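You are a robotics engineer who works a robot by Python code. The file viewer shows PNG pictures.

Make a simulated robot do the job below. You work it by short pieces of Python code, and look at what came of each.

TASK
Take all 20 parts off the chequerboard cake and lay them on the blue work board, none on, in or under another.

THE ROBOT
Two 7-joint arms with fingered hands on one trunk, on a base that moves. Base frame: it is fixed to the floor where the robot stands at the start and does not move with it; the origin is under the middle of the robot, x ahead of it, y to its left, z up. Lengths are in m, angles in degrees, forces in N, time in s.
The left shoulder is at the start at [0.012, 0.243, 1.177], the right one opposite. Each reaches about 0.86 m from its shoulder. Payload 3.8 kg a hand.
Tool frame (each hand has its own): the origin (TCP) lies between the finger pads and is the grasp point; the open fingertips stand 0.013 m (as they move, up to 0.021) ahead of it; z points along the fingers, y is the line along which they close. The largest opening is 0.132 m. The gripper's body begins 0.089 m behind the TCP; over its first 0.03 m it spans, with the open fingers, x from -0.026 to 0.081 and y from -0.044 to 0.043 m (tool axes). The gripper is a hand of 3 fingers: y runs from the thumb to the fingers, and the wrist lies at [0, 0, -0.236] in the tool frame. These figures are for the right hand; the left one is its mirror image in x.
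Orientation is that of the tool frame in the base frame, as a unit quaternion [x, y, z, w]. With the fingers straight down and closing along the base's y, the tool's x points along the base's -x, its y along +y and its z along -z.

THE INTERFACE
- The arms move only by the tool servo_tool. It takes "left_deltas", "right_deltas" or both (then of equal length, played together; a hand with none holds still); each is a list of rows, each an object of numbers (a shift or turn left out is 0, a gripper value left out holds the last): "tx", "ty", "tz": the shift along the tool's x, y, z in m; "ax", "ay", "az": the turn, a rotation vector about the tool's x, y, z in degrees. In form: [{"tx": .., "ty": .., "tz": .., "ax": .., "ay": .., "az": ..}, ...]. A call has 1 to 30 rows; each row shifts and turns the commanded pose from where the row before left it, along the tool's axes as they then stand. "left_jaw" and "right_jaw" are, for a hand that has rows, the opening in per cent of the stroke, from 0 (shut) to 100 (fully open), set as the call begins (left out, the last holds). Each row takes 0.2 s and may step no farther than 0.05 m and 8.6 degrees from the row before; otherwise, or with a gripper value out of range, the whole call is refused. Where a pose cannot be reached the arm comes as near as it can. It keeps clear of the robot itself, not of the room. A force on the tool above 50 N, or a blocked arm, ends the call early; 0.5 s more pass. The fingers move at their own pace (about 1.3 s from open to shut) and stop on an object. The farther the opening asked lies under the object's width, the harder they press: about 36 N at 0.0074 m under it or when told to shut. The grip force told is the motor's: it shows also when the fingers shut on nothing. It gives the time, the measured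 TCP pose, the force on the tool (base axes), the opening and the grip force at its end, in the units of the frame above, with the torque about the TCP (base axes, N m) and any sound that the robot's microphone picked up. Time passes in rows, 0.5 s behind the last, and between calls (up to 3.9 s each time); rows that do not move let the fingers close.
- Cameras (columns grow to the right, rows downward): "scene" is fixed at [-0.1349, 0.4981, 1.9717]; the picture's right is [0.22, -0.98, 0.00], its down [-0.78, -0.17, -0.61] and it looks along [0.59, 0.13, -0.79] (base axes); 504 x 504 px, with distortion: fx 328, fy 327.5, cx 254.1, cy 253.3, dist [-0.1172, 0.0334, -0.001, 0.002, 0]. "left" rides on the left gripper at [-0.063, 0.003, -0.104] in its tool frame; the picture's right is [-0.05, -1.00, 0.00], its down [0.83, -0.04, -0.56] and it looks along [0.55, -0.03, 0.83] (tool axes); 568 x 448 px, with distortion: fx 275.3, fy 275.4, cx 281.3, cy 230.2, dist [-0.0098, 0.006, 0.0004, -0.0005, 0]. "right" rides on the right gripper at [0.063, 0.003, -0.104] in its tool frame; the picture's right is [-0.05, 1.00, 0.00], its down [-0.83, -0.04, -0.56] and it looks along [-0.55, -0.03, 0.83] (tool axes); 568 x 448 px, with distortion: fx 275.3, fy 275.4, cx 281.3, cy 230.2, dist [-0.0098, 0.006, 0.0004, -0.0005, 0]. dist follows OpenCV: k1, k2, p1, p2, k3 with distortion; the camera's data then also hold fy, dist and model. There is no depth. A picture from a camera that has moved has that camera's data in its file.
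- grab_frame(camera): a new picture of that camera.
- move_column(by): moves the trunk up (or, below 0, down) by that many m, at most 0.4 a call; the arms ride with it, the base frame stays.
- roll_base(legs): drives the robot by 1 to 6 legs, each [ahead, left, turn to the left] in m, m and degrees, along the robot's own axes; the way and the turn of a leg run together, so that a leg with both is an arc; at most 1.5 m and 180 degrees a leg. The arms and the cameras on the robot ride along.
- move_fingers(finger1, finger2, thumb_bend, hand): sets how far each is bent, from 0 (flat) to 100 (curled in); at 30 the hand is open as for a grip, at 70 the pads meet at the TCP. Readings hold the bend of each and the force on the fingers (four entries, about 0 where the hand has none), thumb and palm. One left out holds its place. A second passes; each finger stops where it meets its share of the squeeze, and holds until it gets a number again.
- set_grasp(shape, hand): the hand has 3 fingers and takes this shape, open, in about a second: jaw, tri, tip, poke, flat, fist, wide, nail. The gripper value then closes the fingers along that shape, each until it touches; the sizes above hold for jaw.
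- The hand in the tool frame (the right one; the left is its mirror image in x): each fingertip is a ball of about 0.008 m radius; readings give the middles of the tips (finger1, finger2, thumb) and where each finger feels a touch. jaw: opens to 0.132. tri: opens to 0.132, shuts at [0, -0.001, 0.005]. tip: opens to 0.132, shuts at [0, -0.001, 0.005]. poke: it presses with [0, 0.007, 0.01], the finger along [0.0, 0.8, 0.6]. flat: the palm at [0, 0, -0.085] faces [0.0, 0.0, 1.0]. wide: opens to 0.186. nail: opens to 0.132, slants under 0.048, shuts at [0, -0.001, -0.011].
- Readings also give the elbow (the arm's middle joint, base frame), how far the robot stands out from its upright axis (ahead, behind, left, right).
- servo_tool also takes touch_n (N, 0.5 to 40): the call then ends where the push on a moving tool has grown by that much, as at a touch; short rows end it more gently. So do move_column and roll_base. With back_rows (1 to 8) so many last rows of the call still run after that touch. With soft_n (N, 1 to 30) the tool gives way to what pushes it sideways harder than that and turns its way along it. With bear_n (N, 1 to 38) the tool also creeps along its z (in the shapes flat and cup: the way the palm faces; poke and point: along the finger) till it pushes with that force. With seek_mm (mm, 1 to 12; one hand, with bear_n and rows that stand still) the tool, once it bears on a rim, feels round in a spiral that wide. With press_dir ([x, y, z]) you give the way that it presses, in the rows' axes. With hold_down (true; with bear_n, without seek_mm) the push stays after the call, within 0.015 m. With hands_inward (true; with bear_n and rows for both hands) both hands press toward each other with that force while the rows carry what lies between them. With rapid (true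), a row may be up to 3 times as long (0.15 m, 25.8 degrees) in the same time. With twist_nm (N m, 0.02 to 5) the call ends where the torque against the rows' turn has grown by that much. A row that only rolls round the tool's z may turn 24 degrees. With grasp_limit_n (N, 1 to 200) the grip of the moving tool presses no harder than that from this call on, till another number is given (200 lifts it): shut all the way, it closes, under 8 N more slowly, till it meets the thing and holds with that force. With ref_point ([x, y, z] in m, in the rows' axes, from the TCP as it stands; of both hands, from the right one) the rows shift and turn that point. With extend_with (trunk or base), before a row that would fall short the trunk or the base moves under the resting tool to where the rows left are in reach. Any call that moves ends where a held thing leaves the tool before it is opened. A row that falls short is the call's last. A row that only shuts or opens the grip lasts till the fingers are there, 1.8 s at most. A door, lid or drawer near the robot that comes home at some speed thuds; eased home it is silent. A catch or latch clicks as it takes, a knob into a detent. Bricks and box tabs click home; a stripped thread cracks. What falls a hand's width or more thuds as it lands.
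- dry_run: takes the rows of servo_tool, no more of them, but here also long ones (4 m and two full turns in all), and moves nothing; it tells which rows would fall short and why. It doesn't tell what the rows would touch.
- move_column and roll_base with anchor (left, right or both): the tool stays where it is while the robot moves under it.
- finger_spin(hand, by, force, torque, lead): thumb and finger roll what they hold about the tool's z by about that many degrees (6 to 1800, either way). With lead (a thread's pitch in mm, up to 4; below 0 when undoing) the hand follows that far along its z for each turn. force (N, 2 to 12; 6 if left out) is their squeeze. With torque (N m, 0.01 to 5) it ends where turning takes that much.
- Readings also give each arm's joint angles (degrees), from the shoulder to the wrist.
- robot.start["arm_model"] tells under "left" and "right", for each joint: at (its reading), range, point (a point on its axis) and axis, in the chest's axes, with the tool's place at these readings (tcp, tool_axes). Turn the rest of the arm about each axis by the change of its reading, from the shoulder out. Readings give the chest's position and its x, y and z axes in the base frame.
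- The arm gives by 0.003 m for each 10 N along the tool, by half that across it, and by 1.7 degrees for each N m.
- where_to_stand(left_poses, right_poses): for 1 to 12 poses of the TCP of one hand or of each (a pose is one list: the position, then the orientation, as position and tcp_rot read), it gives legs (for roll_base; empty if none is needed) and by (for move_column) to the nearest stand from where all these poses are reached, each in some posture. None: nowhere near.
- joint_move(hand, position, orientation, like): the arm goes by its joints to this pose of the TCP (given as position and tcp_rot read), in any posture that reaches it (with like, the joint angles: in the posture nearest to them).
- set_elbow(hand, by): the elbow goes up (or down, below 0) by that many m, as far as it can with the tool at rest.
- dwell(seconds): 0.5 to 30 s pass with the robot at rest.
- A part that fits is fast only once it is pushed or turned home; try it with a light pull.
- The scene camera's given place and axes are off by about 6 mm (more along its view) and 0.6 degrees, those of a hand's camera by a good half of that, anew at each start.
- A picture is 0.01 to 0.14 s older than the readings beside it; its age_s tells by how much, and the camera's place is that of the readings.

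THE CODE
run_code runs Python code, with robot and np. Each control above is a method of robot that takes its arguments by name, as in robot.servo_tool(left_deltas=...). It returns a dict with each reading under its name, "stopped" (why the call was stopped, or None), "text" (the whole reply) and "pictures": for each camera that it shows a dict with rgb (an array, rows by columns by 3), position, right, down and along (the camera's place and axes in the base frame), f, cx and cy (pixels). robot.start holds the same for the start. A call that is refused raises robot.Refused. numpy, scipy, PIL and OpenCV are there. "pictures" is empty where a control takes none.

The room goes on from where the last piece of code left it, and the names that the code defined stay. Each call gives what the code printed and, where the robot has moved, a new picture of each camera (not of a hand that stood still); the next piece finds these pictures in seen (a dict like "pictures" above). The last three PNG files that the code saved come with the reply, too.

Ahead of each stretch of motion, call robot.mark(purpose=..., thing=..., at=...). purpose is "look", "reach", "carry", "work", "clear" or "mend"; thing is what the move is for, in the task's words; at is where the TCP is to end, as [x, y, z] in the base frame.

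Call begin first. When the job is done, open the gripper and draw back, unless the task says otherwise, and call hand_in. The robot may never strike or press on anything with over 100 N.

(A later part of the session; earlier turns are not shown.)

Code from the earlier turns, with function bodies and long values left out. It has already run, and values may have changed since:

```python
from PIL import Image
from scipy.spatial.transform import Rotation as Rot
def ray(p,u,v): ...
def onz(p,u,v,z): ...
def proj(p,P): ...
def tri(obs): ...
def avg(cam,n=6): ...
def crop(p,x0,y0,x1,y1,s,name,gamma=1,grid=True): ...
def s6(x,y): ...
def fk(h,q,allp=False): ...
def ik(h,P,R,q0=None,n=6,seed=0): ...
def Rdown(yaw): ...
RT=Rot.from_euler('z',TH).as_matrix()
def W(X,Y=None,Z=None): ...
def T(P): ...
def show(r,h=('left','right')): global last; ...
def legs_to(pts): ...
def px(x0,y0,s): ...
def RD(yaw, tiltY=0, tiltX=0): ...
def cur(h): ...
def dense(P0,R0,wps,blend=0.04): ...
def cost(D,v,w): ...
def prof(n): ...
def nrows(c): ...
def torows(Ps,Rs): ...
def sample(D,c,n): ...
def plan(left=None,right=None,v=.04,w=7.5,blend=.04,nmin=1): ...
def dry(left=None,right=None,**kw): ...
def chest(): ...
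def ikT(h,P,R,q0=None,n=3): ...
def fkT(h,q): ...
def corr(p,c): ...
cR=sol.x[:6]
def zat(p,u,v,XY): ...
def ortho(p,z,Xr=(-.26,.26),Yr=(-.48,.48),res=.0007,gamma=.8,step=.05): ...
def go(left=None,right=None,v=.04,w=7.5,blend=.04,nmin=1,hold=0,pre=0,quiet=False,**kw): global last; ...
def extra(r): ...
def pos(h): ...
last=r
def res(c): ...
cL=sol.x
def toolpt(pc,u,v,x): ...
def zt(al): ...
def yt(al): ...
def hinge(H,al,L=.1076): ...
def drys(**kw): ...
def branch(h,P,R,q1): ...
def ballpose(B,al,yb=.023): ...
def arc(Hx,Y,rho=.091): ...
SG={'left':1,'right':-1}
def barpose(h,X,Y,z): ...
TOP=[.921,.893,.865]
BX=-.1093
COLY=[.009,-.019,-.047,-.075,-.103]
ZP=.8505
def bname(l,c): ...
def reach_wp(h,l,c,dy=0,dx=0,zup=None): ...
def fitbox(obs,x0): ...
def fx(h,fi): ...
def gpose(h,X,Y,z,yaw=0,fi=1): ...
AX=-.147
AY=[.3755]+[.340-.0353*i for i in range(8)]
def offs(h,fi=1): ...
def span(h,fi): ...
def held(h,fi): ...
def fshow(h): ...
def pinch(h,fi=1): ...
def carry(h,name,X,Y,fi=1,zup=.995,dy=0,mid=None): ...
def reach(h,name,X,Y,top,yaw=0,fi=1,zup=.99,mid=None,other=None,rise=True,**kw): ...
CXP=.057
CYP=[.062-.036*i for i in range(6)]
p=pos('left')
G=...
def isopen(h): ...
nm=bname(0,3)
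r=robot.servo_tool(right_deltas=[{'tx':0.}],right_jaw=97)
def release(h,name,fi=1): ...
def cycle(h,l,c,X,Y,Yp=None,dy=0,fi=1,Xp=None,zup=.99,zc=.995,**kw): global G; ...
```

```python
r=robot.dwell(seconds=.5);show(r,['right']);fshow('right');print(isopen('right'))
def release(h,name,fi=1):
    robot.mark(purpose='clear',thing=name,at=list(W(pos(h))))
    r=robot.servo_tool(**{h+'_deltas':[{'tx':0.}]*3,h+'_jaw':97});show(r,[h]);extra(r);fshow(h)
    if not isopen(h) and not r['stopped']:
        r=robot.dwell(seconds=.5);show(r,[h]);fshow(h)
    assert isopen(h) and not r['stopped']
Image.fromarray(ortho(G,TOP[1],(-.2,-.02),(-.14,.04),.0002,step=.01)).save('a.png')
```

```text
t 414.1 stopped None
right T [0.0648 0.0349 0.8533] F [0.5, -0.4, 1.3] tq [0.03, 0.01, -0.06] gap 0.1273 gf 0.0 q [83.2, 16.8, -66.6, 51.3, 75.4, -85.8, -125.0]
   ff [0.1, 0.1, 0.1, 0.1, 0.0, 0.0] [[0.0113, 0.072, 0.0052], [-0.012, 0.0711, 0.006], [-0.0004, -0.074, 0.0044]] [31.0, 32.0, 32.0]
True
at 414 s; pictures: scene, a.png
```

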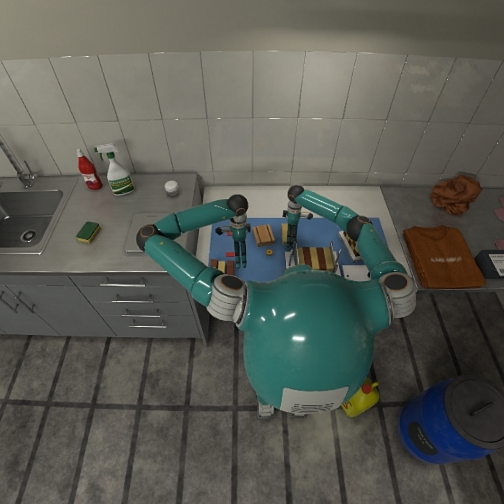

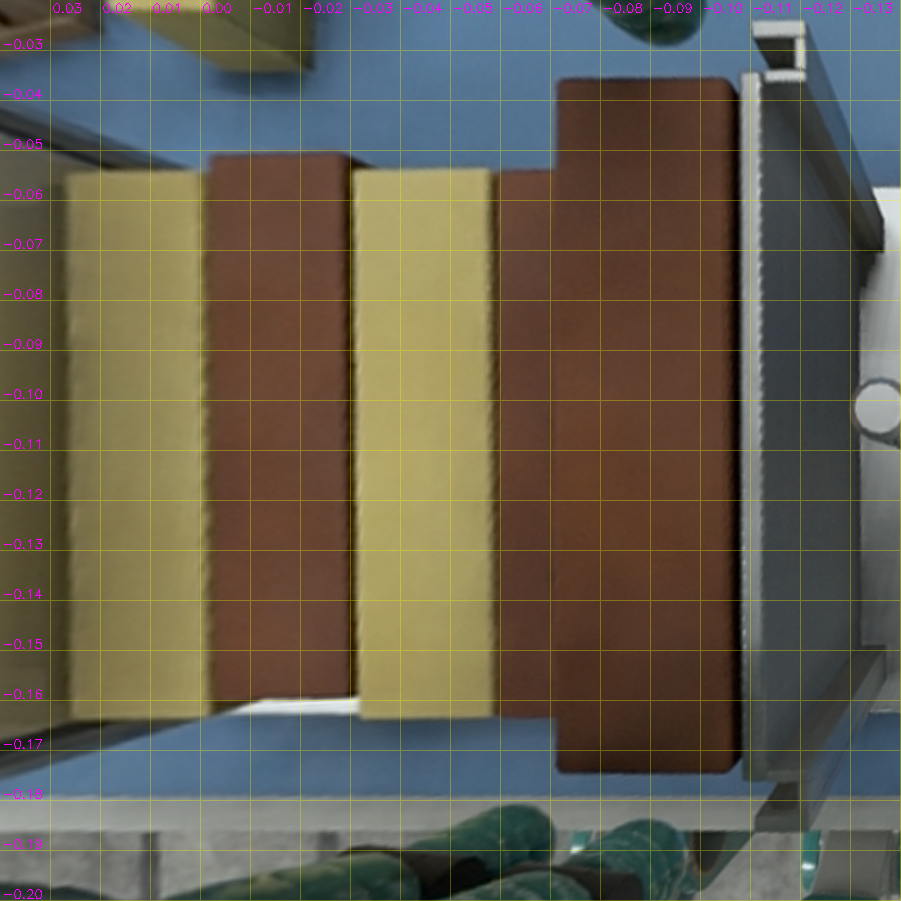

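```python
cycle('right',1,3,CXP,CYP[2],Yp=-.0745,Xp=-.1087,zup=.97,zc=.975)
```

```text
t 417.0 stopped None
right T [-0.1079 -0.0681  0.8917] F [-0.1, 0.2, 0.2] tq [0.01, -0.04, 0.03] gap 0.1313 gf 0.1 q [69.3, 47.2, -61.5, 114.8, 76.5, -94.9, -96.0]
   ff [0.0, 0.0, 0.0, 0.0, 0.1, 0.0] [[0.0121, 0.0741, 0.0048], [-0.0122, 0.0748, 0.0047], [0.0001, -0.0759, 0.0046]] [30.0, 30.0, 30.0]
t 418.2 stopped None
right T [-0.1057 -0.0676  0.8927] F [0.4, -0.6, 3.7] tq [0.05, -0.18, 0.02] gap 0.1082 gf 10.9 q [69.3, 47.3, -61.4, 115.0, 76.3, -94.9, -95.8]
   ff [10.0, 0.0, 0.1, 0.0, 11.1, 0.0] [[0.0115, 0.0666, 0.0074], [-0.0122, 0.0748, 0.0047], [-0.0009, -0.0576, 0.0104]] [35.0, 30.0, 31.0]
t 421.3 stopped None
right T [ 0.0622 -0.0037  0.8587] F [-0.5, -0.5, 1.8] tq [-0.04, -0.14, 0.0] gap 0.1071 gf 9.5 q [80.9, 23.9, -65.5, 59.8, 75.7, -87.4, -124.3]
   ff [9.1, 0.0, 0.0, 0.1, 9.4, 0.0] [[0.0122, 0.067, 0.0074], [-0.0122, 0.0748, 0.0047], [0.0001, -0.054, 0.0103]] [34.0, 30.0, 32.0]
t 422.3 stopped stopped in row 2 (right hand): the force on the tool changed by as much as was asked; the commanded pose now lies on the row's line, as far along as the tool got
right T [ 0.0623 -0.0035  0.8584] F [0.9, 0.9, 1.1] tq [0.0, -0.03, 0.0] gap 0.107 gf 9.5 q [80.8, 24.0, -65.6, 60.3, 75.4, -87.3, -124.0]
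Traceback (most recent call last):
  File "code68", line 2, in <module>
    cycle('right',1,3,CXP,CYP[2],Yp=-.0745,Xp=-.1087,zup=.97,zc=.975)
    ~~~~~^^^^^^^^^^^^^^^^^^^^^^^^^^^^^^^^^^^^^^^^^^^^^^^^^^^^^^^^^^^^
  File "code66", line 11, in cycle
    pinch(h,fi);carry(h,nm,X,Y,fi,dy=dy,zup=zc);release(h,nm,fi)
                ~~~~~^^^^^^^^^^^^^^^^^^^^^^^^^^
  File "code58", line 18, in carry
    assert r['stopped'] and abs(pos(h)[2]-ZP)<.005
           ^^^^^^^^^^^^^^^^^^^^^^^^^^^^^^^^^^^^^^^
AssertionError
at 422 s; pictures: scene, right, g.png
```

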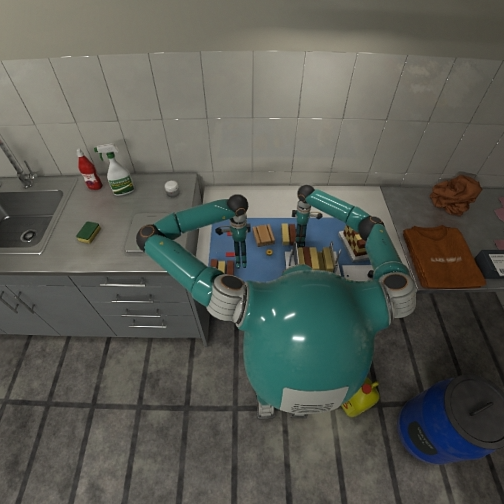

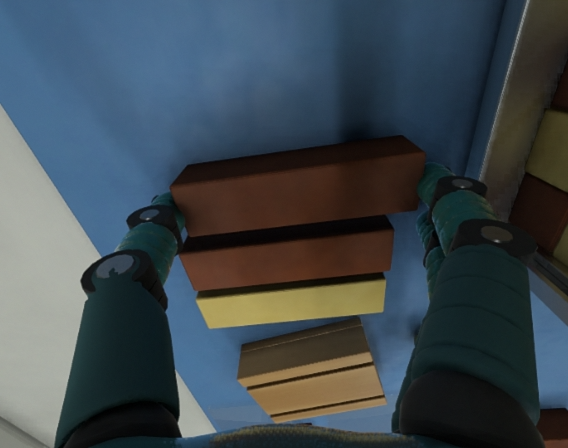

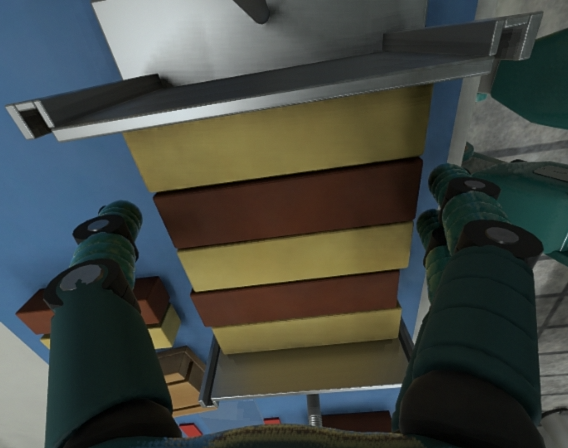

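```python
Rq=corr(avg('right',3),cR);crop(Rq,120,100,480,340,3,'a.png',.6)
xb,e=fitbox([(Rq,(1,-1,1),(171,186)),(Rq,(1,1,1),(188,236)),(Rq,(-1,-1,1),(425,152)),(Rq,(-1,1,1),(418,208)),(Rq,(1,-1,-1),(191,165)),(Rq,(-1,-1,-1),(401,135))],[.057,-.01,.84,0,0,0]);print(xb,e)
print(last.get('right_touch'),last['right_fingertips'])
```

```text
[ 0.0549 -0.01    0.8368  2.2228  1.125   0.3488] 1.4873716317201962
[[0.0109, 0.0614, 0.0038], None, [0.0009, -0.0479, 0.0045]] [[0.0122, 0.067, 0.0074], [-0.0122, 0.0748, 0.0047], [0.0001, -0.054, 0.0103]]
at 422 s; pictures: a.png
```

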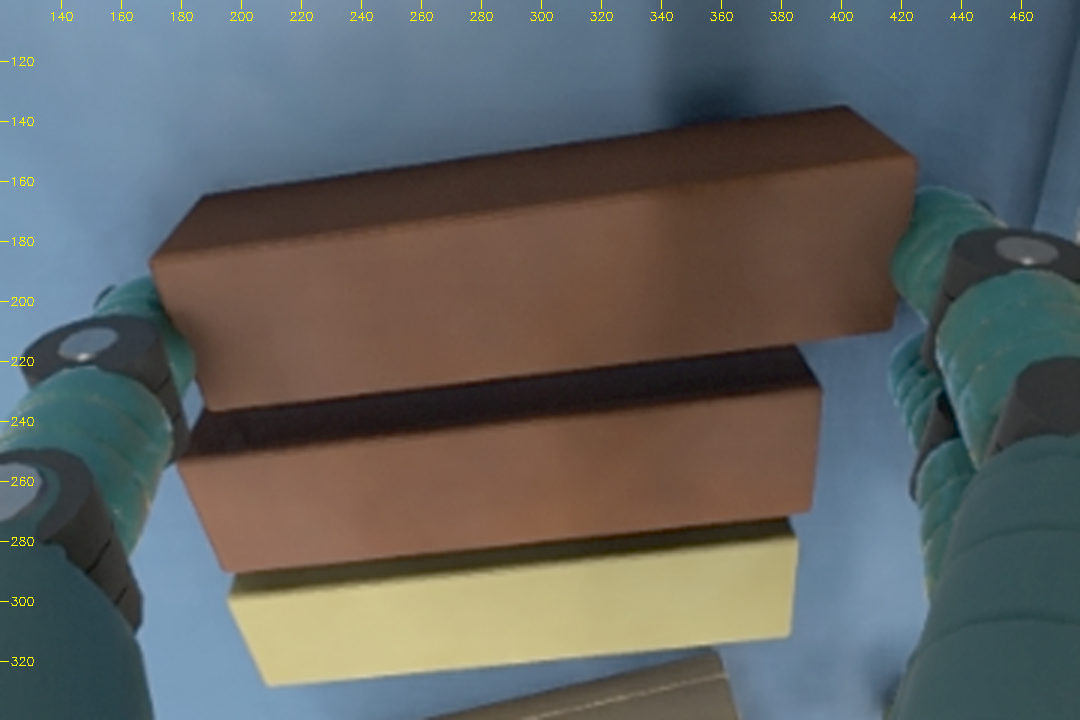

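```python
release('right',bname(1,3))
def carry(h,name,X,Y,fi=1,zup=.995,dy=0,mid=None):
    p=pos(h);R0_=cur(h)[1];o0=offs(h,fi)+.002
    robot.mark(purpose='carry',thing=name,at=list(W(gpose(h,X,Y+dy,ZP,0,fi)[0])))
    r=go(**{h:[((p[0],p[1],zup),R0_,.035)]+(mid or [])+[gpose(h,X+o0,Y+dy,zup-.01,0,fi)+(.06,),gpose(h,X+o0,Y+dy,ZP+.045,0,fi)+(.01,),gpose(h,X+o0,Y+dy,ZP+.013,0,fi)]},v=.03)
    fshow(h);print('   touch',r.get(h+'_touch'))
    assert not r['stopped'] and held(h,fi)
    r=go(**{h:[gpose(h,X+offs(h,fi),Y+dy,ZP-.007,0,fi)]},v=.004,touch_n=2)
    assert r['stopped'] and -.005<pos(h)[2]-ZP<.011
G=reach('right',bname(1,4),-.1087,-.1035+.004,TOP[1]-.001,zup=.975,right_jaw=100)
```

```text
t 423.4 stopped None
right T [ 0.0601 -0.0052  0.8588] F [1.0, -0.5, 1.0] tq [0.0, 0.02, -0.02] gap 0.1269 gf 0.0 q [80.7, 24.1, -65.5, 60.4, 75.5, -87.4, -123.9]
   ff [0.0, 0.0, 0.0, 0.1, 0.0, 0.0] [[0.0121, 0.0705, 0.0049], [-0.0119, 0.0725, 0.005], [0.0007, -0.0729, 0.0033]] [32.0, 31.0, 31.0]
t 426.3 stopped None
right T [-0.1066 -0.0926  0.8899] F [-1.1, 0.1, 0.5] tq [0.02, 0.01, 0.01] gap 0.1317 gf 0.0 q [67.6, 51.0, -60.5, 115.9, 77.0, -94.1, -98.8]
   ff [0.0, 0.0, 0.1, 0.1, 0.0, 0.0] [[0.012, 0.0746, 0.0052], [-0.0121, 0.0741, 0.0055], [0.0, -0.0747, 0.0032]] [30.0, 30.0, 30.0]
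at 426 s; pictures: scene, right
```

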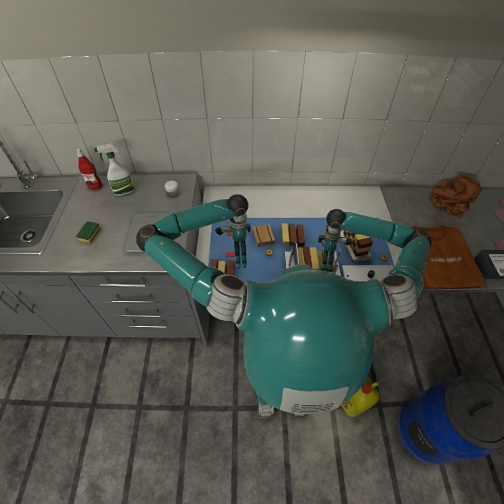

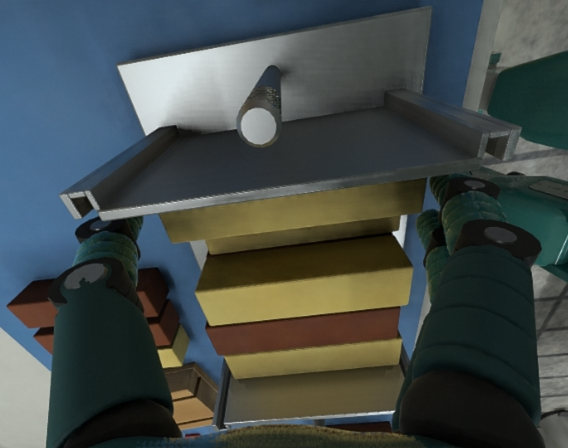

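```python
nm=bname(1,4);pinch('right',1);print(last.get('right_touch'));carry('right',nm,CXP,CYP[3]-.001,1,zup=.98,dy=.005);release('right',nm)
```

```text
t 427.6 stopped None
right T [-0.1064 -0.0926  0.8904] F [0.5, 0.1, 2.3] tq [-0.03, -0.1, 0.03] gap 0.1085 gf 11.3 q [67.6, 51.1, -60.4, 116.1, 76.8, -94.1, -98.7]
   ff [11.4, 0.0, 0.1, 0.1, 11.9, 0.0] [[0.0114, 0.068, 0.0073], [-0.0121, 0.0741, 0.0055], [-0.0004, -0.0548, 0.0112]] [33.0, 30.0, 31.0]
[[0.0102, 0.0621, -0.0016], None, [0.001, -0.048, -0.0082]]
t 430.9 stopped None
right T [ 0.0661 -0.0388  0.8635] F [-0.5, -0.2, -0.8] tq [-0.03, -0.03, -0.01] gap 0.1084 gf 10.5 q [78.5, 28.2, -62.8, 63.2, 74.4, -88.6, -126.3]
   ff [11.2, 0.0, 0.0, 0.0, 11.0, 0.1] [[0.0117, 0.0694, 0.0063], [-0.0121, 0.0741, 0.0055], [0.0004, -0.0536, 0.0106]] [33.0, 30.0, 32.0]
   touch [[0.0112, 0.0624, -0.0014], None, [0.0009, -0.0472, -0.0069]]
t 432.7 stopped stopped in row 7 (right hand): the force on the tool changed by as much as was asked; the commanded pose now lies on the row's line, as far along as the tool got
right T [ 0.0664 -0.035   0.8472] F [-0.2, 0.1, 0.5] tq [0.04, -0.05, 0.0] gap 0.1084 gf 10.9 q [78.5, 27.5, -65.0, 62.1, 74.9, -86.3, -126.2]
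t 433.6 stopped None
right T [ 0.0665 -0.035   0.847 ] F [-0.1, 0.4, 0.3] tq [0.03, 0.0, -0.02] gap 0.1272 gf 0.0 q [78.5, 27.5, -64.9, 61.9, 75.0, -86.4, -126.3]
   ff [0.0, 0.1, 0.1, 0.0, 0.1, 0.0] [[0.0128, 0.0715, 0.0058], [-0.0119, 0.0713, 0.0056], [-0.0002, -0.073, 0.0036]] [31.0, 32.0, 32.0]
at 434 s; pictures: scene, right
```

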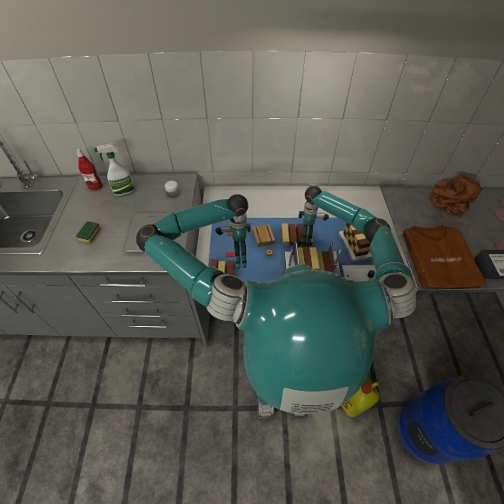

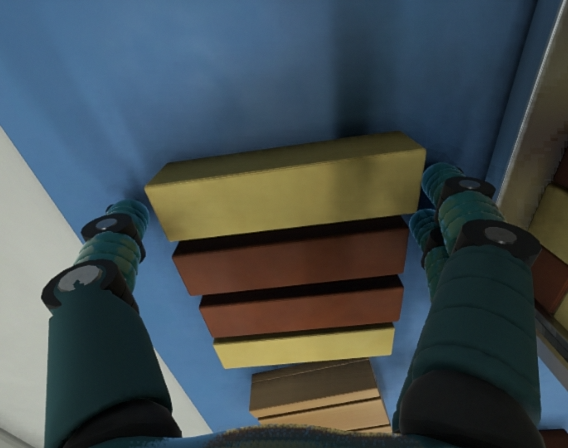

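```python
p=pos('right')
cycle('left',1,2,AX,AY[3],Yp=-.0465,Xp=-.109,zup=.985,zc=.995,rise=False,other={'right':[((p[0],p[1],.99),cur('right')[1],.06),((-.04,-.28,1.01),RD(174.5))],'right_jaw':100})
```

```text
t 436.7 stopped None
left T [-0.1076 -0.0526  0.8917] F [-0.5, -0.5, 0.4] tq [0.0, 0.06, 0.02] gap 0.132 gf 0.0 q [87.4, 15.0, -72.7, 86.8, -100.7, 89.6, 93.8]
right T [-0.042  -0.2796  1.0108] F [0.0, 0.1, -0.1] tq [0.01, 0.0, 0.01] gap 0.1317 gf 0.1 q [70.1, 75.8, -48.3, 103.1, 92.9, -98.9, -131.3]
   ff [0.1, 0.0, 0.1, 0.0, 0.1, 0.0] [[-0.0123, 0.0734, 0.0063], [0.0123, 0.0743, 0.0052], [0.0002, -0.0741, 0.0037]] [29.0, 30.0, 30.0]
t 438.0 stopped None
left T [-0.1069 -0.0529  0.8935] F [0.8, 0.3, 1.7] tq [0.06, -0.15, 0.01] gap 0.1087 gf 10.6 q [87.5, 15.0, -72.7, 87.1, -100.9, 89.6, 94.0]
   ff [10.0, 0.1, 0.0, 0.1, 11.1, 0.0] [[-0.0119, 0.0664, 0.0077], [0.0123, 0.0743, 0.0052], [0.0001, -0.0562, 0.0114]] [34.0, 30.0, 32.0]
t 442.3 stopped None
left T [-0.1398  0.2623  0.8649] F [-0.4, 0.0, -0.1] tq [-0.04, 0.01, 0.0] gap 0.1086 gf 10.7 q [61.2, 66.8, -62.8, 125.1, -103.7, 85.4, 76.1]
   ff [10.5, 0.1, 0.0, 0.0, 10.4, 0.0] [[-0.0121, 0.0682, 0.0074], [0.0123, 0.0743, 0.0052], [0.0006, -0.0554, 0.0115]] [33.0, 30.0, 32.0]
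   touch [[-0.0107, 0.0618, -0.0032], None, [-0.0006, -0.0481, 0.0014]]
t 444.0 stopped stopped in row 6 (left hand): the force on the tool changed by as much as was asked; the commanded pose now lies on the row's line, as far along as the tool got
left T [-0.1403  0.2632  0.8528] F [0.5, 0.1, 0.8] tq [0.02, -0.01, -0.02] gap 0.1087 gf 9.9 q [59.9, 66.2, -63.6, 124.6, -105.7, 84.4, 76.0]
t 445.3 stopped None
left T [-0.1404  0.2645  0.8519] F [0.2, -1.0, -0.2] tq [0.02, 0.01, 0.0] gap 0.1268 gf 0.0 q [59.9, 66.3, -63.5, 124.5, -105.5, 84.4, 75.8]
   ff [0.0, 0.0, 0.0, 0.1, 0.1, 0.0] [[-0.012, 0.0726, 0.0046], [0.0116, 0.0713, 0.0048], [0.0004, -0.0727, 0.0042]] [31.0, 32.0, 32.0]
at 445 s; pictures: scene, right, left, g.png
```

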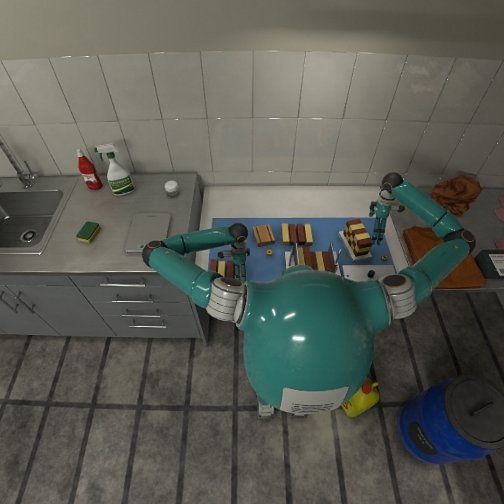

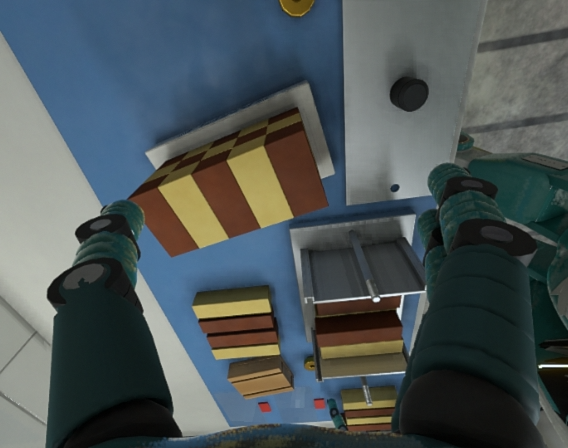

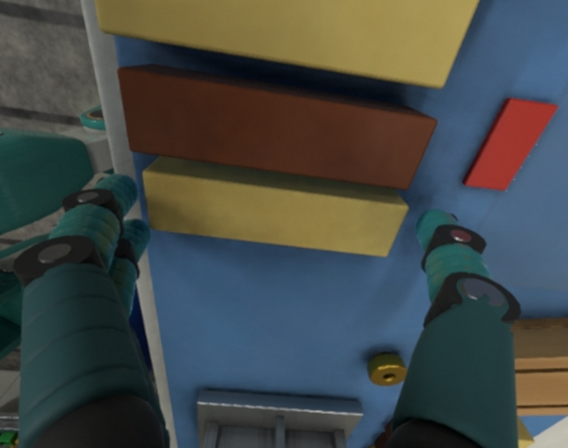

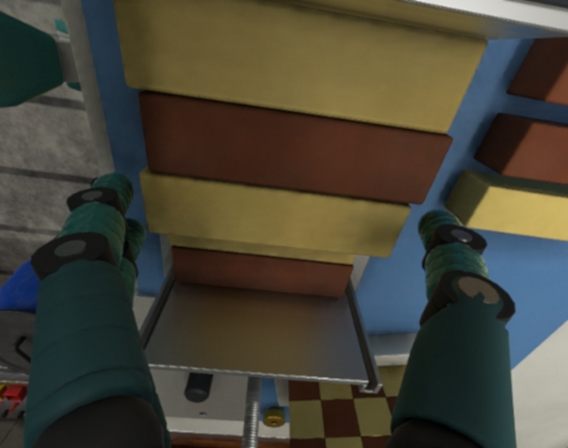

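```python
print(T(onz(G,139,91,TOP[1])),T(onz(G,451,137,TOP[1])),T(onz(G,146,168,TOP[1])),T(onz(G,423,203,TOP[1])))
cycle('left',1,1,AX,AY[4],Yp=-.018,Xp=-.1062,zup=.975,zc=.995)
Image.fromarray(G['rgb']).save('h.png')
G=reach('left',bname(1,0),-.1093,.0105-.004,TOP[1]-.001,zup=.975,left_jaw=100)
```

```text
[-0.1601 -0.0057  0.893 ] [-0.0536 -0.004   0.893 ] [-0.1609 -0.0321  0.893 ] [-0.0521 -0.0302  0.893 ]
t 448.7 stopped None
left T [-0.1066 -0.0242  0.8905] F [0.0, -0.7, -0.5] tq [0.02, -0.05, 0.03] gap 0.1302 gf 0.1 q [84.4, 19.1, -70.8, 91.9, -102.5, 91.5, 93.0]
   ff [0.1, 0.0, 0.0, 0.1, 0.0, 0.0] [[-0.0126, 0.074, 0.0047], [0.0117, 0.0739, 0.0045], [-0.0004, -0.0749, 0.0042]] [30.0, 29.0, 31.0]
t 449.9 stopped None
left T [-0.1056 -0.0237  0.8922] F [0.4, 0.0, 3.8] tq [0.05, -0.2, 0.04] gap 0.1077 gf 10.5 q [84.4, 19.2, -70.8, 92.1, -102.6, 91.5, 93.2]
   ff [9.2, 0.1, 0.1, 0.1, 10.3, 0.0] [[-0.0128, 0.0656, 0.0085], [0.0117, 0.0739, 0.0045], [-0.0001, -0.0565, 0.0107]] [34.0, 29.0, 33.0]
t 453.7 stopped None
left T [-0.144   0.2274  0.8622] F [-0.1, 0.8, -1.3] tq [0.0, -0.03, 0.02] gap 0.1078 gf 10.1 q [65.7, 61.4, -67.2, 124.9, -104.6, 85.7, 82.2]
   ff [10.2, 0.0, 0.0, 0.0, 10.2, 0.0] [[-0.0127, 0.0666, 0.0066], [0.0117, 0.0739, 0.0045], [0.0, -0.0548, 0.0103]] [34.0, 29.0, 33.0]
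   touch [[-0.0107, 0.0608, -0.0019], None, [-0.0007, -0.048, 0.0019]]
t 455.4 stopped stopped in row 6 (left hand): the force on the tool changed by as much as was asked; the commanded pose now lies on the row's line, as far along as the tool got
left T [-0.1399  0.2258  0.8517] F [0.3, -0.9, 0.7] tq [0.02, -0.04, -0.01] gap 0.1079 gf 10.1 q [64.8, 60.7, -67.9, 123.8, -106.1, 84.9, 81.7]
t 456.5 stopped None
left T [-0.1395  0.2259  0.8514] F [-0.1, 0.6, 0.1] tq [0.0, 0.0, -0.02] gap 0.1282 gf 0.2 q [64.6, 60.9, -67.7, 123.8, -106.0, 84.6, 81.5]
   ff [1.6, 0.1, 0.0, 0.1, 1.4, 0.1] [[-0.0123, 0.0694, 0.0075], [0.0119, 0.0718, 0.005], [-0.0002, -0.0555, 0.0107]] [33.0, 31.0, 33.0]
t 457.0 stopped None
left T [-0.1396  0.2258  0.8515] F [-0.4, -0.8, 0.1] tq [0.01, -0.03, 0.02] gap 0.1302 gf 11.7 q [64.6, 60.9, -67.7, 123.8, -106.1, 84.6, 81.5]
   ff [0.1, 0.0, 0.1, 0.0, 0.0, 0.0] [[-0.0123, 0.0694, 0.0075], [0.0121, 0.0696, 0.0065], [0.0002, -0.0654, 0.0076]] [33.0, 32.0, 32.0]
Traceback (most recent call last):
  File "code73", line 3, in <module>
    cycle('left',1,1,AX,AY[4],Yp=-.018,Xp=-.1062,zup=.975,zc=.995)
    ~~~~~^^^^^^^^^^^^^^^^^^^^^^^^^^^^^^^^^^^^^^^^^^^^^^^^^^^^^^^^^
  File "code66", line 11, in cycle
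    pinch(h,fi);carry(h,nm,X,Y,fi,dy=dy,zup=zc);release(h,nm,fi)
                                                ~~~~~~~^^^^^^^^^
  File "code67", line 8, in release
    assert isopen(h) and not r['stopped']
           ^^^^^^^^^^^^^^^^^^^^^^^^^^^^^^
AssertionError
at 457 s; pictures: scene, left, g.png
```

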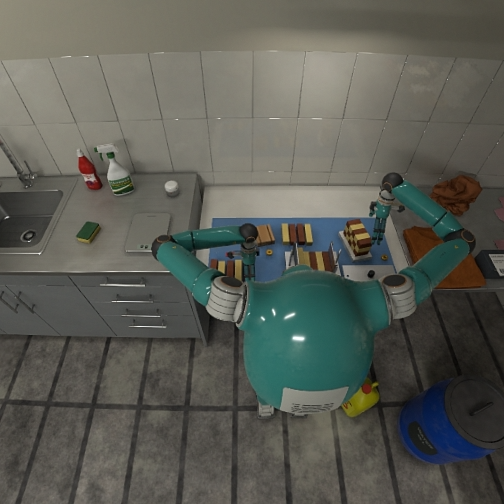

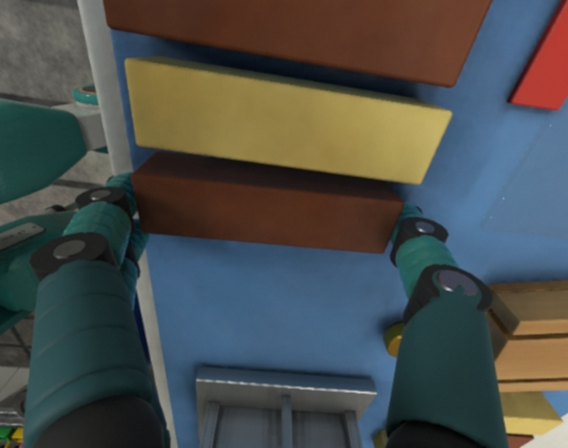

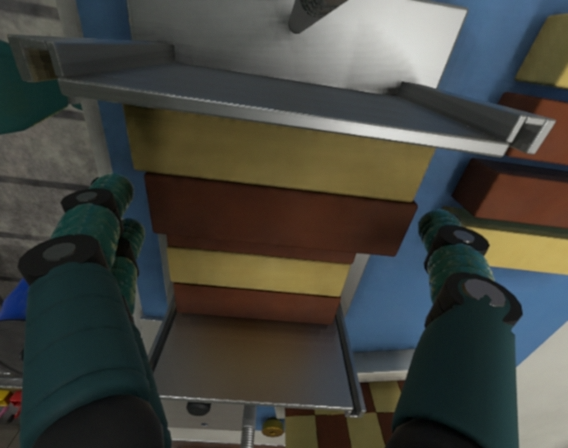

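```python
def waitopen(h):
    for i in range(3):
        if isopen(h): return
        r=robot.dwell(seconds=.6);show(r,[h]);fshow(h)
    if not isopen(h):
        r=robot.set_grasp(shape='tip',hand=h);show(r,[h]);fshow(h)
    assert isopen(h)
def release(h,name,fi=1):
    robot.mark(purpose='clear',thing=name,at=list(W(pos(h))))
    r=robot.servo_tool(**{h+'_deltas':[{'tx':0.}]*3,h+'_jaw':97});show(r,[h]);extra(r);fshow(h)
    assert not r['stopped'];waitopen(h)
waitopen('left')
```

```text
t 457.6 stopped None
left T [-0.1395  0.2259  0.8515] F [0.6, 0.3, -0.1] tq [0.0, 0.05, 0.0] gap 0.1257 gf 0.0 q [64.6, 60.9, -67.7, 123.8, -106.0, 84.6, 81.5]
   ff [0.0, 0.0, 0.1, 0.0, 0.0, 0.0] [[-0.0119, 0.0714, 0.0041], [0.0119, 0.0714, 0.0051], [0.0004, -0.073, 0.0044]] [31.0, 32.0, 32.0]
at 458 s; pictures: scene, left
```

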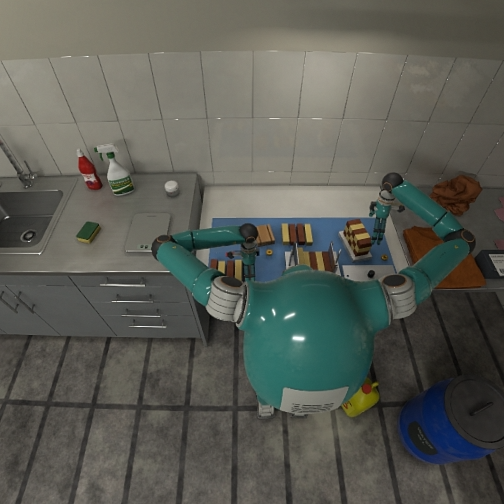

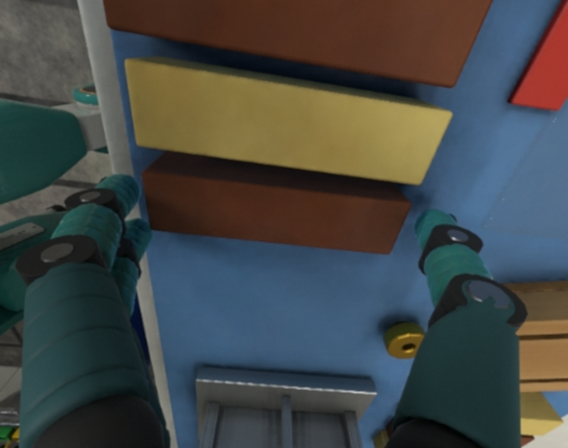

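```python
cycle('left',1,0,AX,AY[5],Yp=.0100,dy=-.004,Xp=-.1095,zup=.975,zc=.995)
Image.fromarray(ortho(G,TOP[2],(-.2,-.02),(-.14,.04),.0002,step=.01)).save('a.png')
```

```text
t 460.7 stopped None
left T [-0.1102  0.001   0.8904] F [-0.2, 1.0, 0.1] tq [0.01, -0.01, 0.0] gap 0.1319 gf 0.1 q [83.9, 23.7, -72.0, 97.2, -101.6, 90.7, 94.6]
   ff [0.0, 0.1, 0.0, 0.0, 0.1, 0.0] [[-0.0117, 0.074, 0.0048], [0.0116, 0.0739, 0.0041], [-0.0007, -0.0753, 0.0039]] [30.0, 30.0, 30.0]
t 462.0 stopped None
left T [-0.1106  0.0017  0.8908] F [0.3, 0.0, 3.6] tq [0.01, -0.19, 0.02] gap 0.1092 gf 12.2 q [84.0, 23.8, -71.9, 97.4, -101.8, 90.7, 94.7]
   ff [11.2, 0.0, 0.0, 0.0, 12.6, 0.0] [[-0.0124, 0.0675, 0.0082], [0.0116, 0.0739, 0.0041], [-0.0002, -0.0573, 0.0113]] [34.0, 30.0, 30.0]
t 465.5 stopped None
left T [-0.1376  0.1894  0.8653] F [0.2, 1.0, -0.5] tq [0.01, -0.01, -0.02] gap 0.1091 gf 11.2 q [68.4, 54.6, -67.8, 122.1, -104.5, 88.1, 86.0]
   ff [11.9, 0.0, 0.0, 0.0, 11.1, 0.0] [[-0.0118, 0.0678, 0.007], [0.0116, 0.0739, 0.0041], [-0.0005, -0.0545, 0.0115]] [33.0, 30.0, 30.0]
   touch [[-0.0109, 0.0621, -0.0031], None, [-0.001, -0.0488, -0.0043]]
t 467.3 stopped stopped in row 7 (left hand): the force on the tool changed by as much as was asked; the commanded pose now lies on the row's line, as far along as the tool got
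left T [-0.1374  0.1873  0.8506] F [-1.3, 0.5, 0.1] tq [0.03, -0.02, 0.02] gap 0.1091 gf 11.8 q [66.9, 53.9, -68.7, 121.9, -107.1, 86.8, 86.3]
t 468.6 stopped None
left T [-0.1374  0.1872  0.8505] F [0.2, -0.7, 0.1] tq [0.02, 0.03, -0.03] gap 0.1152 gf 0.0 q [66.9, 53.9, -68.7, 121.8, -107.0, 86.8, 86.2]
   ff [0.0, 0.0, 0.1, 0.0, 0.1, 0.1] [[-0.012, 0.0638, 0.0066], [0.0116, 0.0631, 0.0064], [-0.0003, -0.0628, 0.0064]] [36.0, 36.0, 36.0]
t 469.4 stopped None
left T [-0.1373  0.1872  0.8505] F [-0.1, -0.5, 0.1] tq [-0.04, 0.02, 0.03] gap 0.1286 gf 0.0 q [66.9, 53.9, -68.7, 121.8, -107.0, 86.8, 86.2]
   ff [0.0, 0.0, 0.1, 0.1, 0.0, 0.0] [[-0.0123, 0.0717, 0.0044], [0.0117, 0.0718, 0.0053], [0.0, -0.0746, 0.0042]] [31.0, 31.0, 31.0]
at 469 s; pictures: scene, left, g.png, a.png
```

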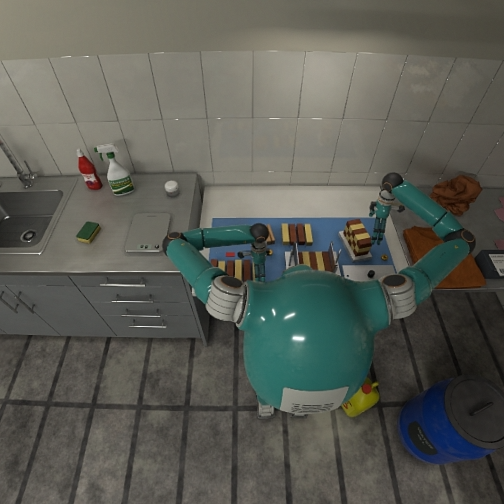

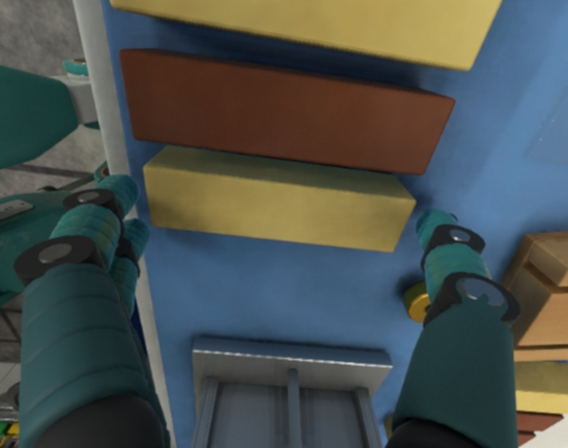

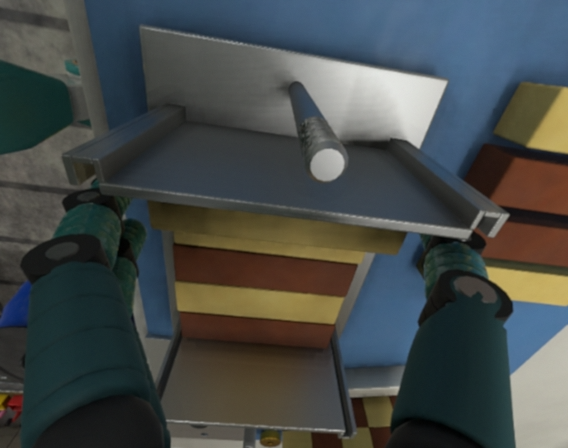

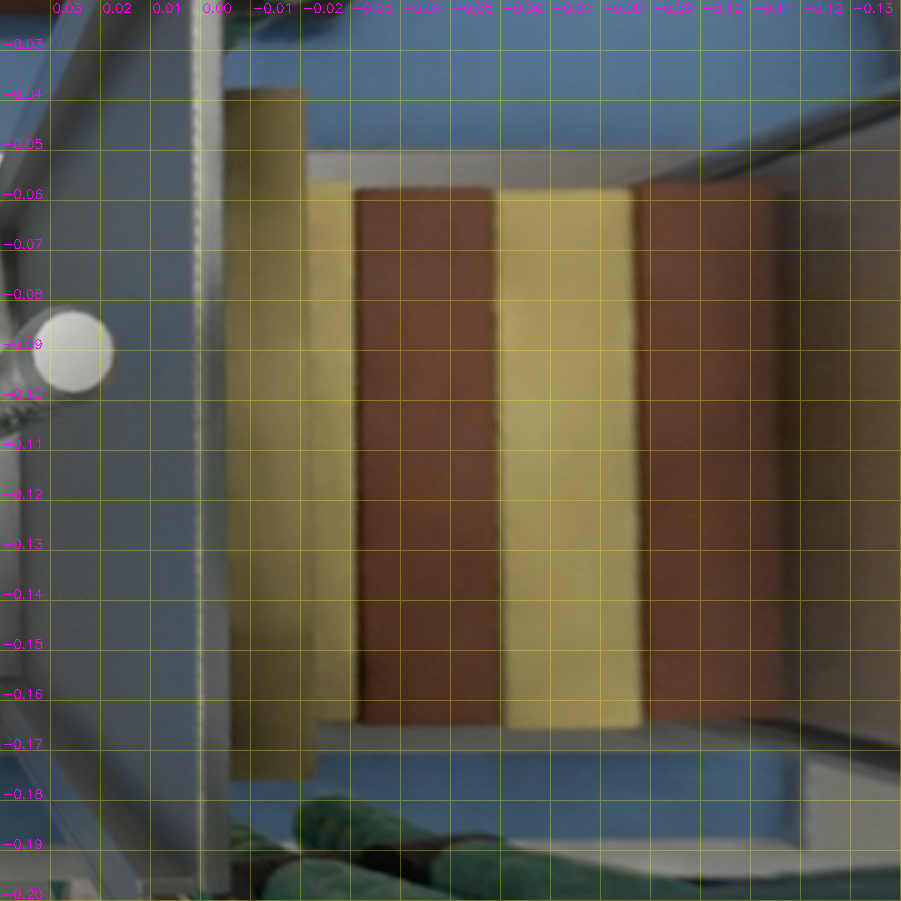

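```python
cycle('left',2,2,-.148,AY[6],Yp=-.0465,Xp=-.1103,zup=.975,zc=.995)
```

```text
t 472.5 stopped None
left T [-0.1102 -0.0516  0.8636] F [-0.5, 0.7, 0.5] tq [0.0, 0.01, -0.01] gap 0.1316 gf 0.1 q [84.9, 13.7, -74.4, 85.6, -103.2, 88.1, 92.9]
   ff [0.0, 0.1, 0.0, 0.0, 0.0, 0.0] [[-0.0116, 0.0734, 0.0045], [0.0123, 0.0742, 0.0066], [-0.0003, -0.0739, 0.0037]] [30.0, 30.0, 30.0]
t 473.8 stopped None
left T [-0.1097 -0.0523  0.8641] F [1.6, 0.9, 2.0] tq [0.06, -0.15, -0.01] gap 0.1088 gf 10.4 q [85.0, 13.8, -74.4, 85.8, -103.3, 88.1, 93.0]
   ff [10.0, 0.0, 0.0, 0.0, 11.2, 0.0] [[-0.0119, 0.0656, 0.0082], [0.0123, 0.0742, 0.0066], [0.0003, -0.0577, 0.011]] [35.0, 30.0, 31.0]
t 477.7 stopped None
left T [-0.1446  0.157   0.8619] F [0.2, 0.0, -0.7] tq [0.0, -0.02, -0.01] gap 0.1088 gf 11.3 q [69.5, 49.0, -68.6, 121.4, -106.1, 89.7, 90.6]
   ff [11.3, 0.0, 0.0, 0.1, 11.2, 0.1] [[-0.0119, 0.0677, 0.0069], [0.0123, 0.0742, 0.0066], [0.0003, -0.0541, 0.0125]] [33.0, 30.0, 30.0]
   touch [[-0.0108, 0.0629, -0.0009], None, [-0.001, -0.0479, -0.0046]]
t 479.3 stopped stopped in row 6 (left hand): the force on the tool changed by as much as was asked; the commanded pose now lies on the row's line, as far along as the tool got
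left T [-0.142   0.1581  0.8511] F [0.9, 0.7, 1.0] tq [0.03, -0.04, 0.02] gap 0.1089 gf 10.8 q [68.4, 48.8, -69.3, 120.7, -108.0, 88.6, 89.9]
t 480.6 stopped None
left T [-0.1419  0.158   0.8509] F [0.4, 1.1, -0.8] tq [0.04, 0.01, 0.0] gap 0.1276 gf 0.1 q [68.4, 48.8, -69.3, 120.6, -107.9, 88.5, 89.8]
   ff [0.0, 0.0, 0.0, 0.1, 0.1, 0.0] [[-0.0121, 0.0733, 0.0043], [0.0121, 0.0719, 0.0052], [0.0009, -0.0735, 0.004]] [31.0, 31.0, 32.0]
at 481 s; pictures: scene, left, g.png
```

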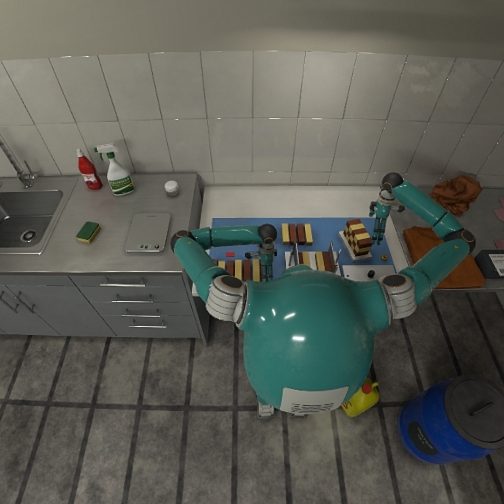

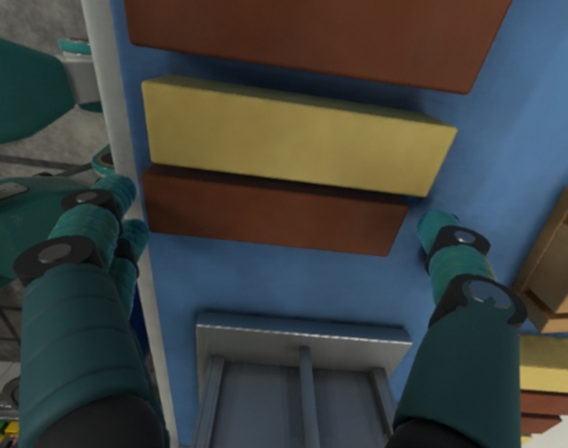

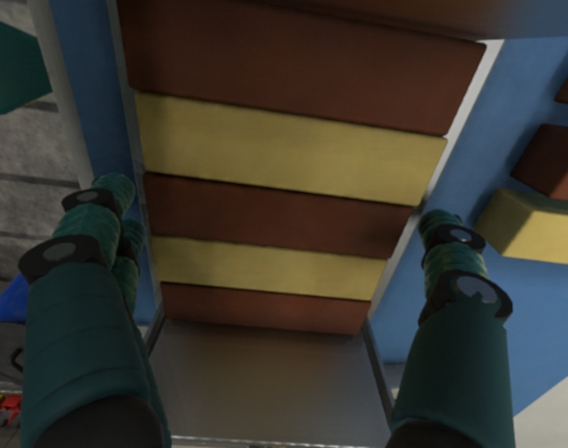

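```python
LEAN=0
def gpose(h,X,Y,z,yaw=0,fi=1):
    x=fx(h,fi);yw=180+yaw-np.degrees(np.arctan2(x,.124));R=Rot.from_euler('x',LEAN*SG[h],degrees=True).as_matrix()@Rdown(yw)
    C=np.array([X,Y,z-.01])
    return (tuple(C-R[:,0]*x/2-R[:,2]*.01),RT@R)
print(T(onz(G,134,91,TOP[2])),T(onz(G,446,137,TOP[2])),T(onz(G,145,172,TOP[2])),T(onz(G,415,207,TOP[2])),T(onz(G,486,44,TOP[2])))
LEAN=8;print(gpose('left',0,0,0)[0],(RT.T@gpose('left',0,0,0)[1])[:,2])
G=reach('left',bname(2,0),-.1098,.0100-.003,TOP[2],zup=.975,left_jaw=100)
```

```text
[-0.1655 -0.0059  0.865 ] [-0.0594 -0.0052  0.865 ] [-0.1655 -0.0337  0.865 ] [-0.059  -0.0332  0.865 ] [-0.0602  0.0219  0.865 ]
(np.float64(0.000577945169161142), np.float64(-0.007305711023472471), np.float64(-0.0009284750001471026)) [ 0.      0.1392 -0.9903]
t 483.4 stopped None
left T [-0.1106 -0.      0.8647] F [-0.2, -0.6, 0.5] tq [0.0, -0.03, 0.01] gap 0.1313 gf 0.2 q [87.2, 17.9, -78.4, 89.6, -100.4, 92.2, 94.7]
   ff [0.0, 0.0, 0.1, 0.1, 0.1, 0.1] [[-0.012, 0.0747, 0.0047], [0.012, 0.0738, 0.0046], [0.0, -0.0753, 0.0038]] [30.0, 30.0, 30.0]
at 483 s; pictures: scene, left
```

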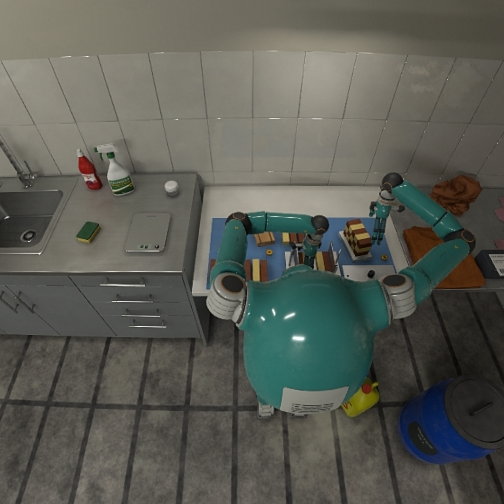

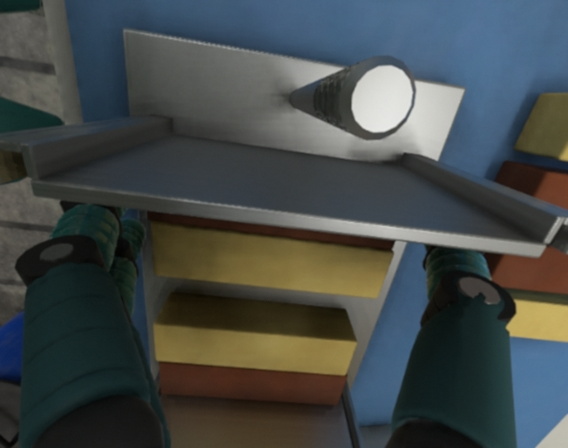

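```python
nm=bname(2,0);pinch('left',1);print(last.get('left_touch'));carry('left',nm,-.149,AY[7],1,zup=.995,dy=-.002);release('left',nm)
```

```text
t 484.6 stopped None
left T [-0.1103 -0.0002  0.8659] F [1.3, -0.1, 3.1] tq [0.06, -0.16, -0.03] gap 0.1076 gf 9.7 q [87.3, 18.0, -78.4, 89.8, -100.5, 92.3, 94.9]
   ff [9.5, 0.0, 0.1, 0.0, 10.6, 0.0] [[-0.0122, 0.0648, 0.0075], [0.012, 0.0738, 0.0046], [0.0004, -0.0573, 0.0101]] [35.0, 30.0, 32.0]
[[-0.0111, 0.0603, 0.0041], None, [-0.0013, -0.0494, -0.0007]]
t 487.0 stopped stopped in row 10 (left hand): the held thing left the tool; the commanded pose is now the measured one
left T [-0.1365  0.088   0.9803] F [-0.1, 0.4, 0.0] tq [0.03, -0.02, -0.04] gap 0.0766 gf 0.0 q [93.7, 37.7, -70.9, 112.0, -87.0, 98.5, 99.1]
   ff [0.0, 0.0, 0.0, 0.0, 0.0, 0.0] [[-0.0119, 0.0489, 0.0101], [0.012, 0.0738, 0.0046], [0.0002, -0.0416, 0.0123]] [44.0, 30.0, 35.0]
   touch None
Traceback (most recent call last):
  File "code78", line 2, in <module>
    nm=bname(2,0);pinch('left',1);print(last.get('left_touch'));carry('left',nm,-.149,AY[7],1,zup=.995,dy=-.002);release('left',nm)
                                                                ~~~~~^^^^^^^^^^^^^^^^^^^^^^^^^^^^^^^^^^^^^^^^^^^
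  File "code70", line 8, in carry
    assert not r['stopped'] and held(h,fi)
           ^^^^^^^^^^^^^^^^^^^^^^^^^^^^^^^
AssertionError
at 487 s; pictures: scene, left
```

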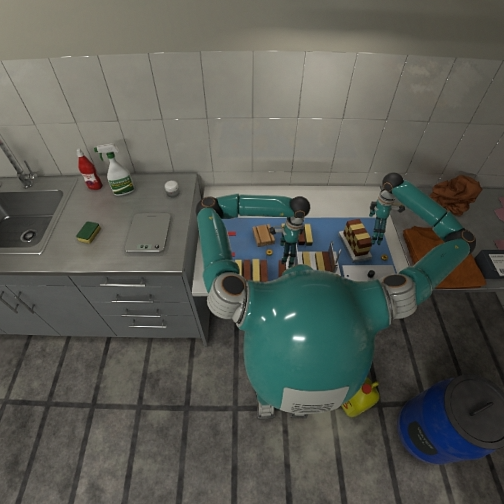

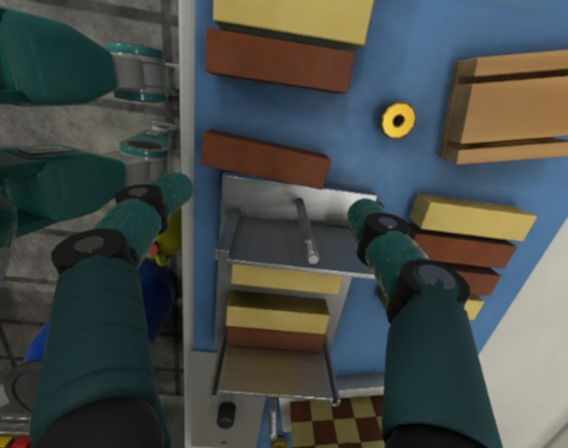

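```python
Ld=corr(avg('left',5),cL);Rd=corr(avg('right',5),cR)
crop(Ld,180,0,400,240,5,'a.png',.65);crop(Rd,290,330,420,440,8,'b.png',.65)
print(last['text'].split('\n')[-4:])
```

```text
['chest position: [0.3025, 0.4204, 1.1815]', 'chest axes: [[0.9651, 0.2257, -0.133], [-0.2276, 0.9737, 0.0006], [0.1297, 0.0297, 0.9911]]', 'stops so far: 1', 'stopped in row 10 (left hand): the held thing left the tool; the commanded pose is now the measured one']
at 487 s; pictures: a.png, b.png
```

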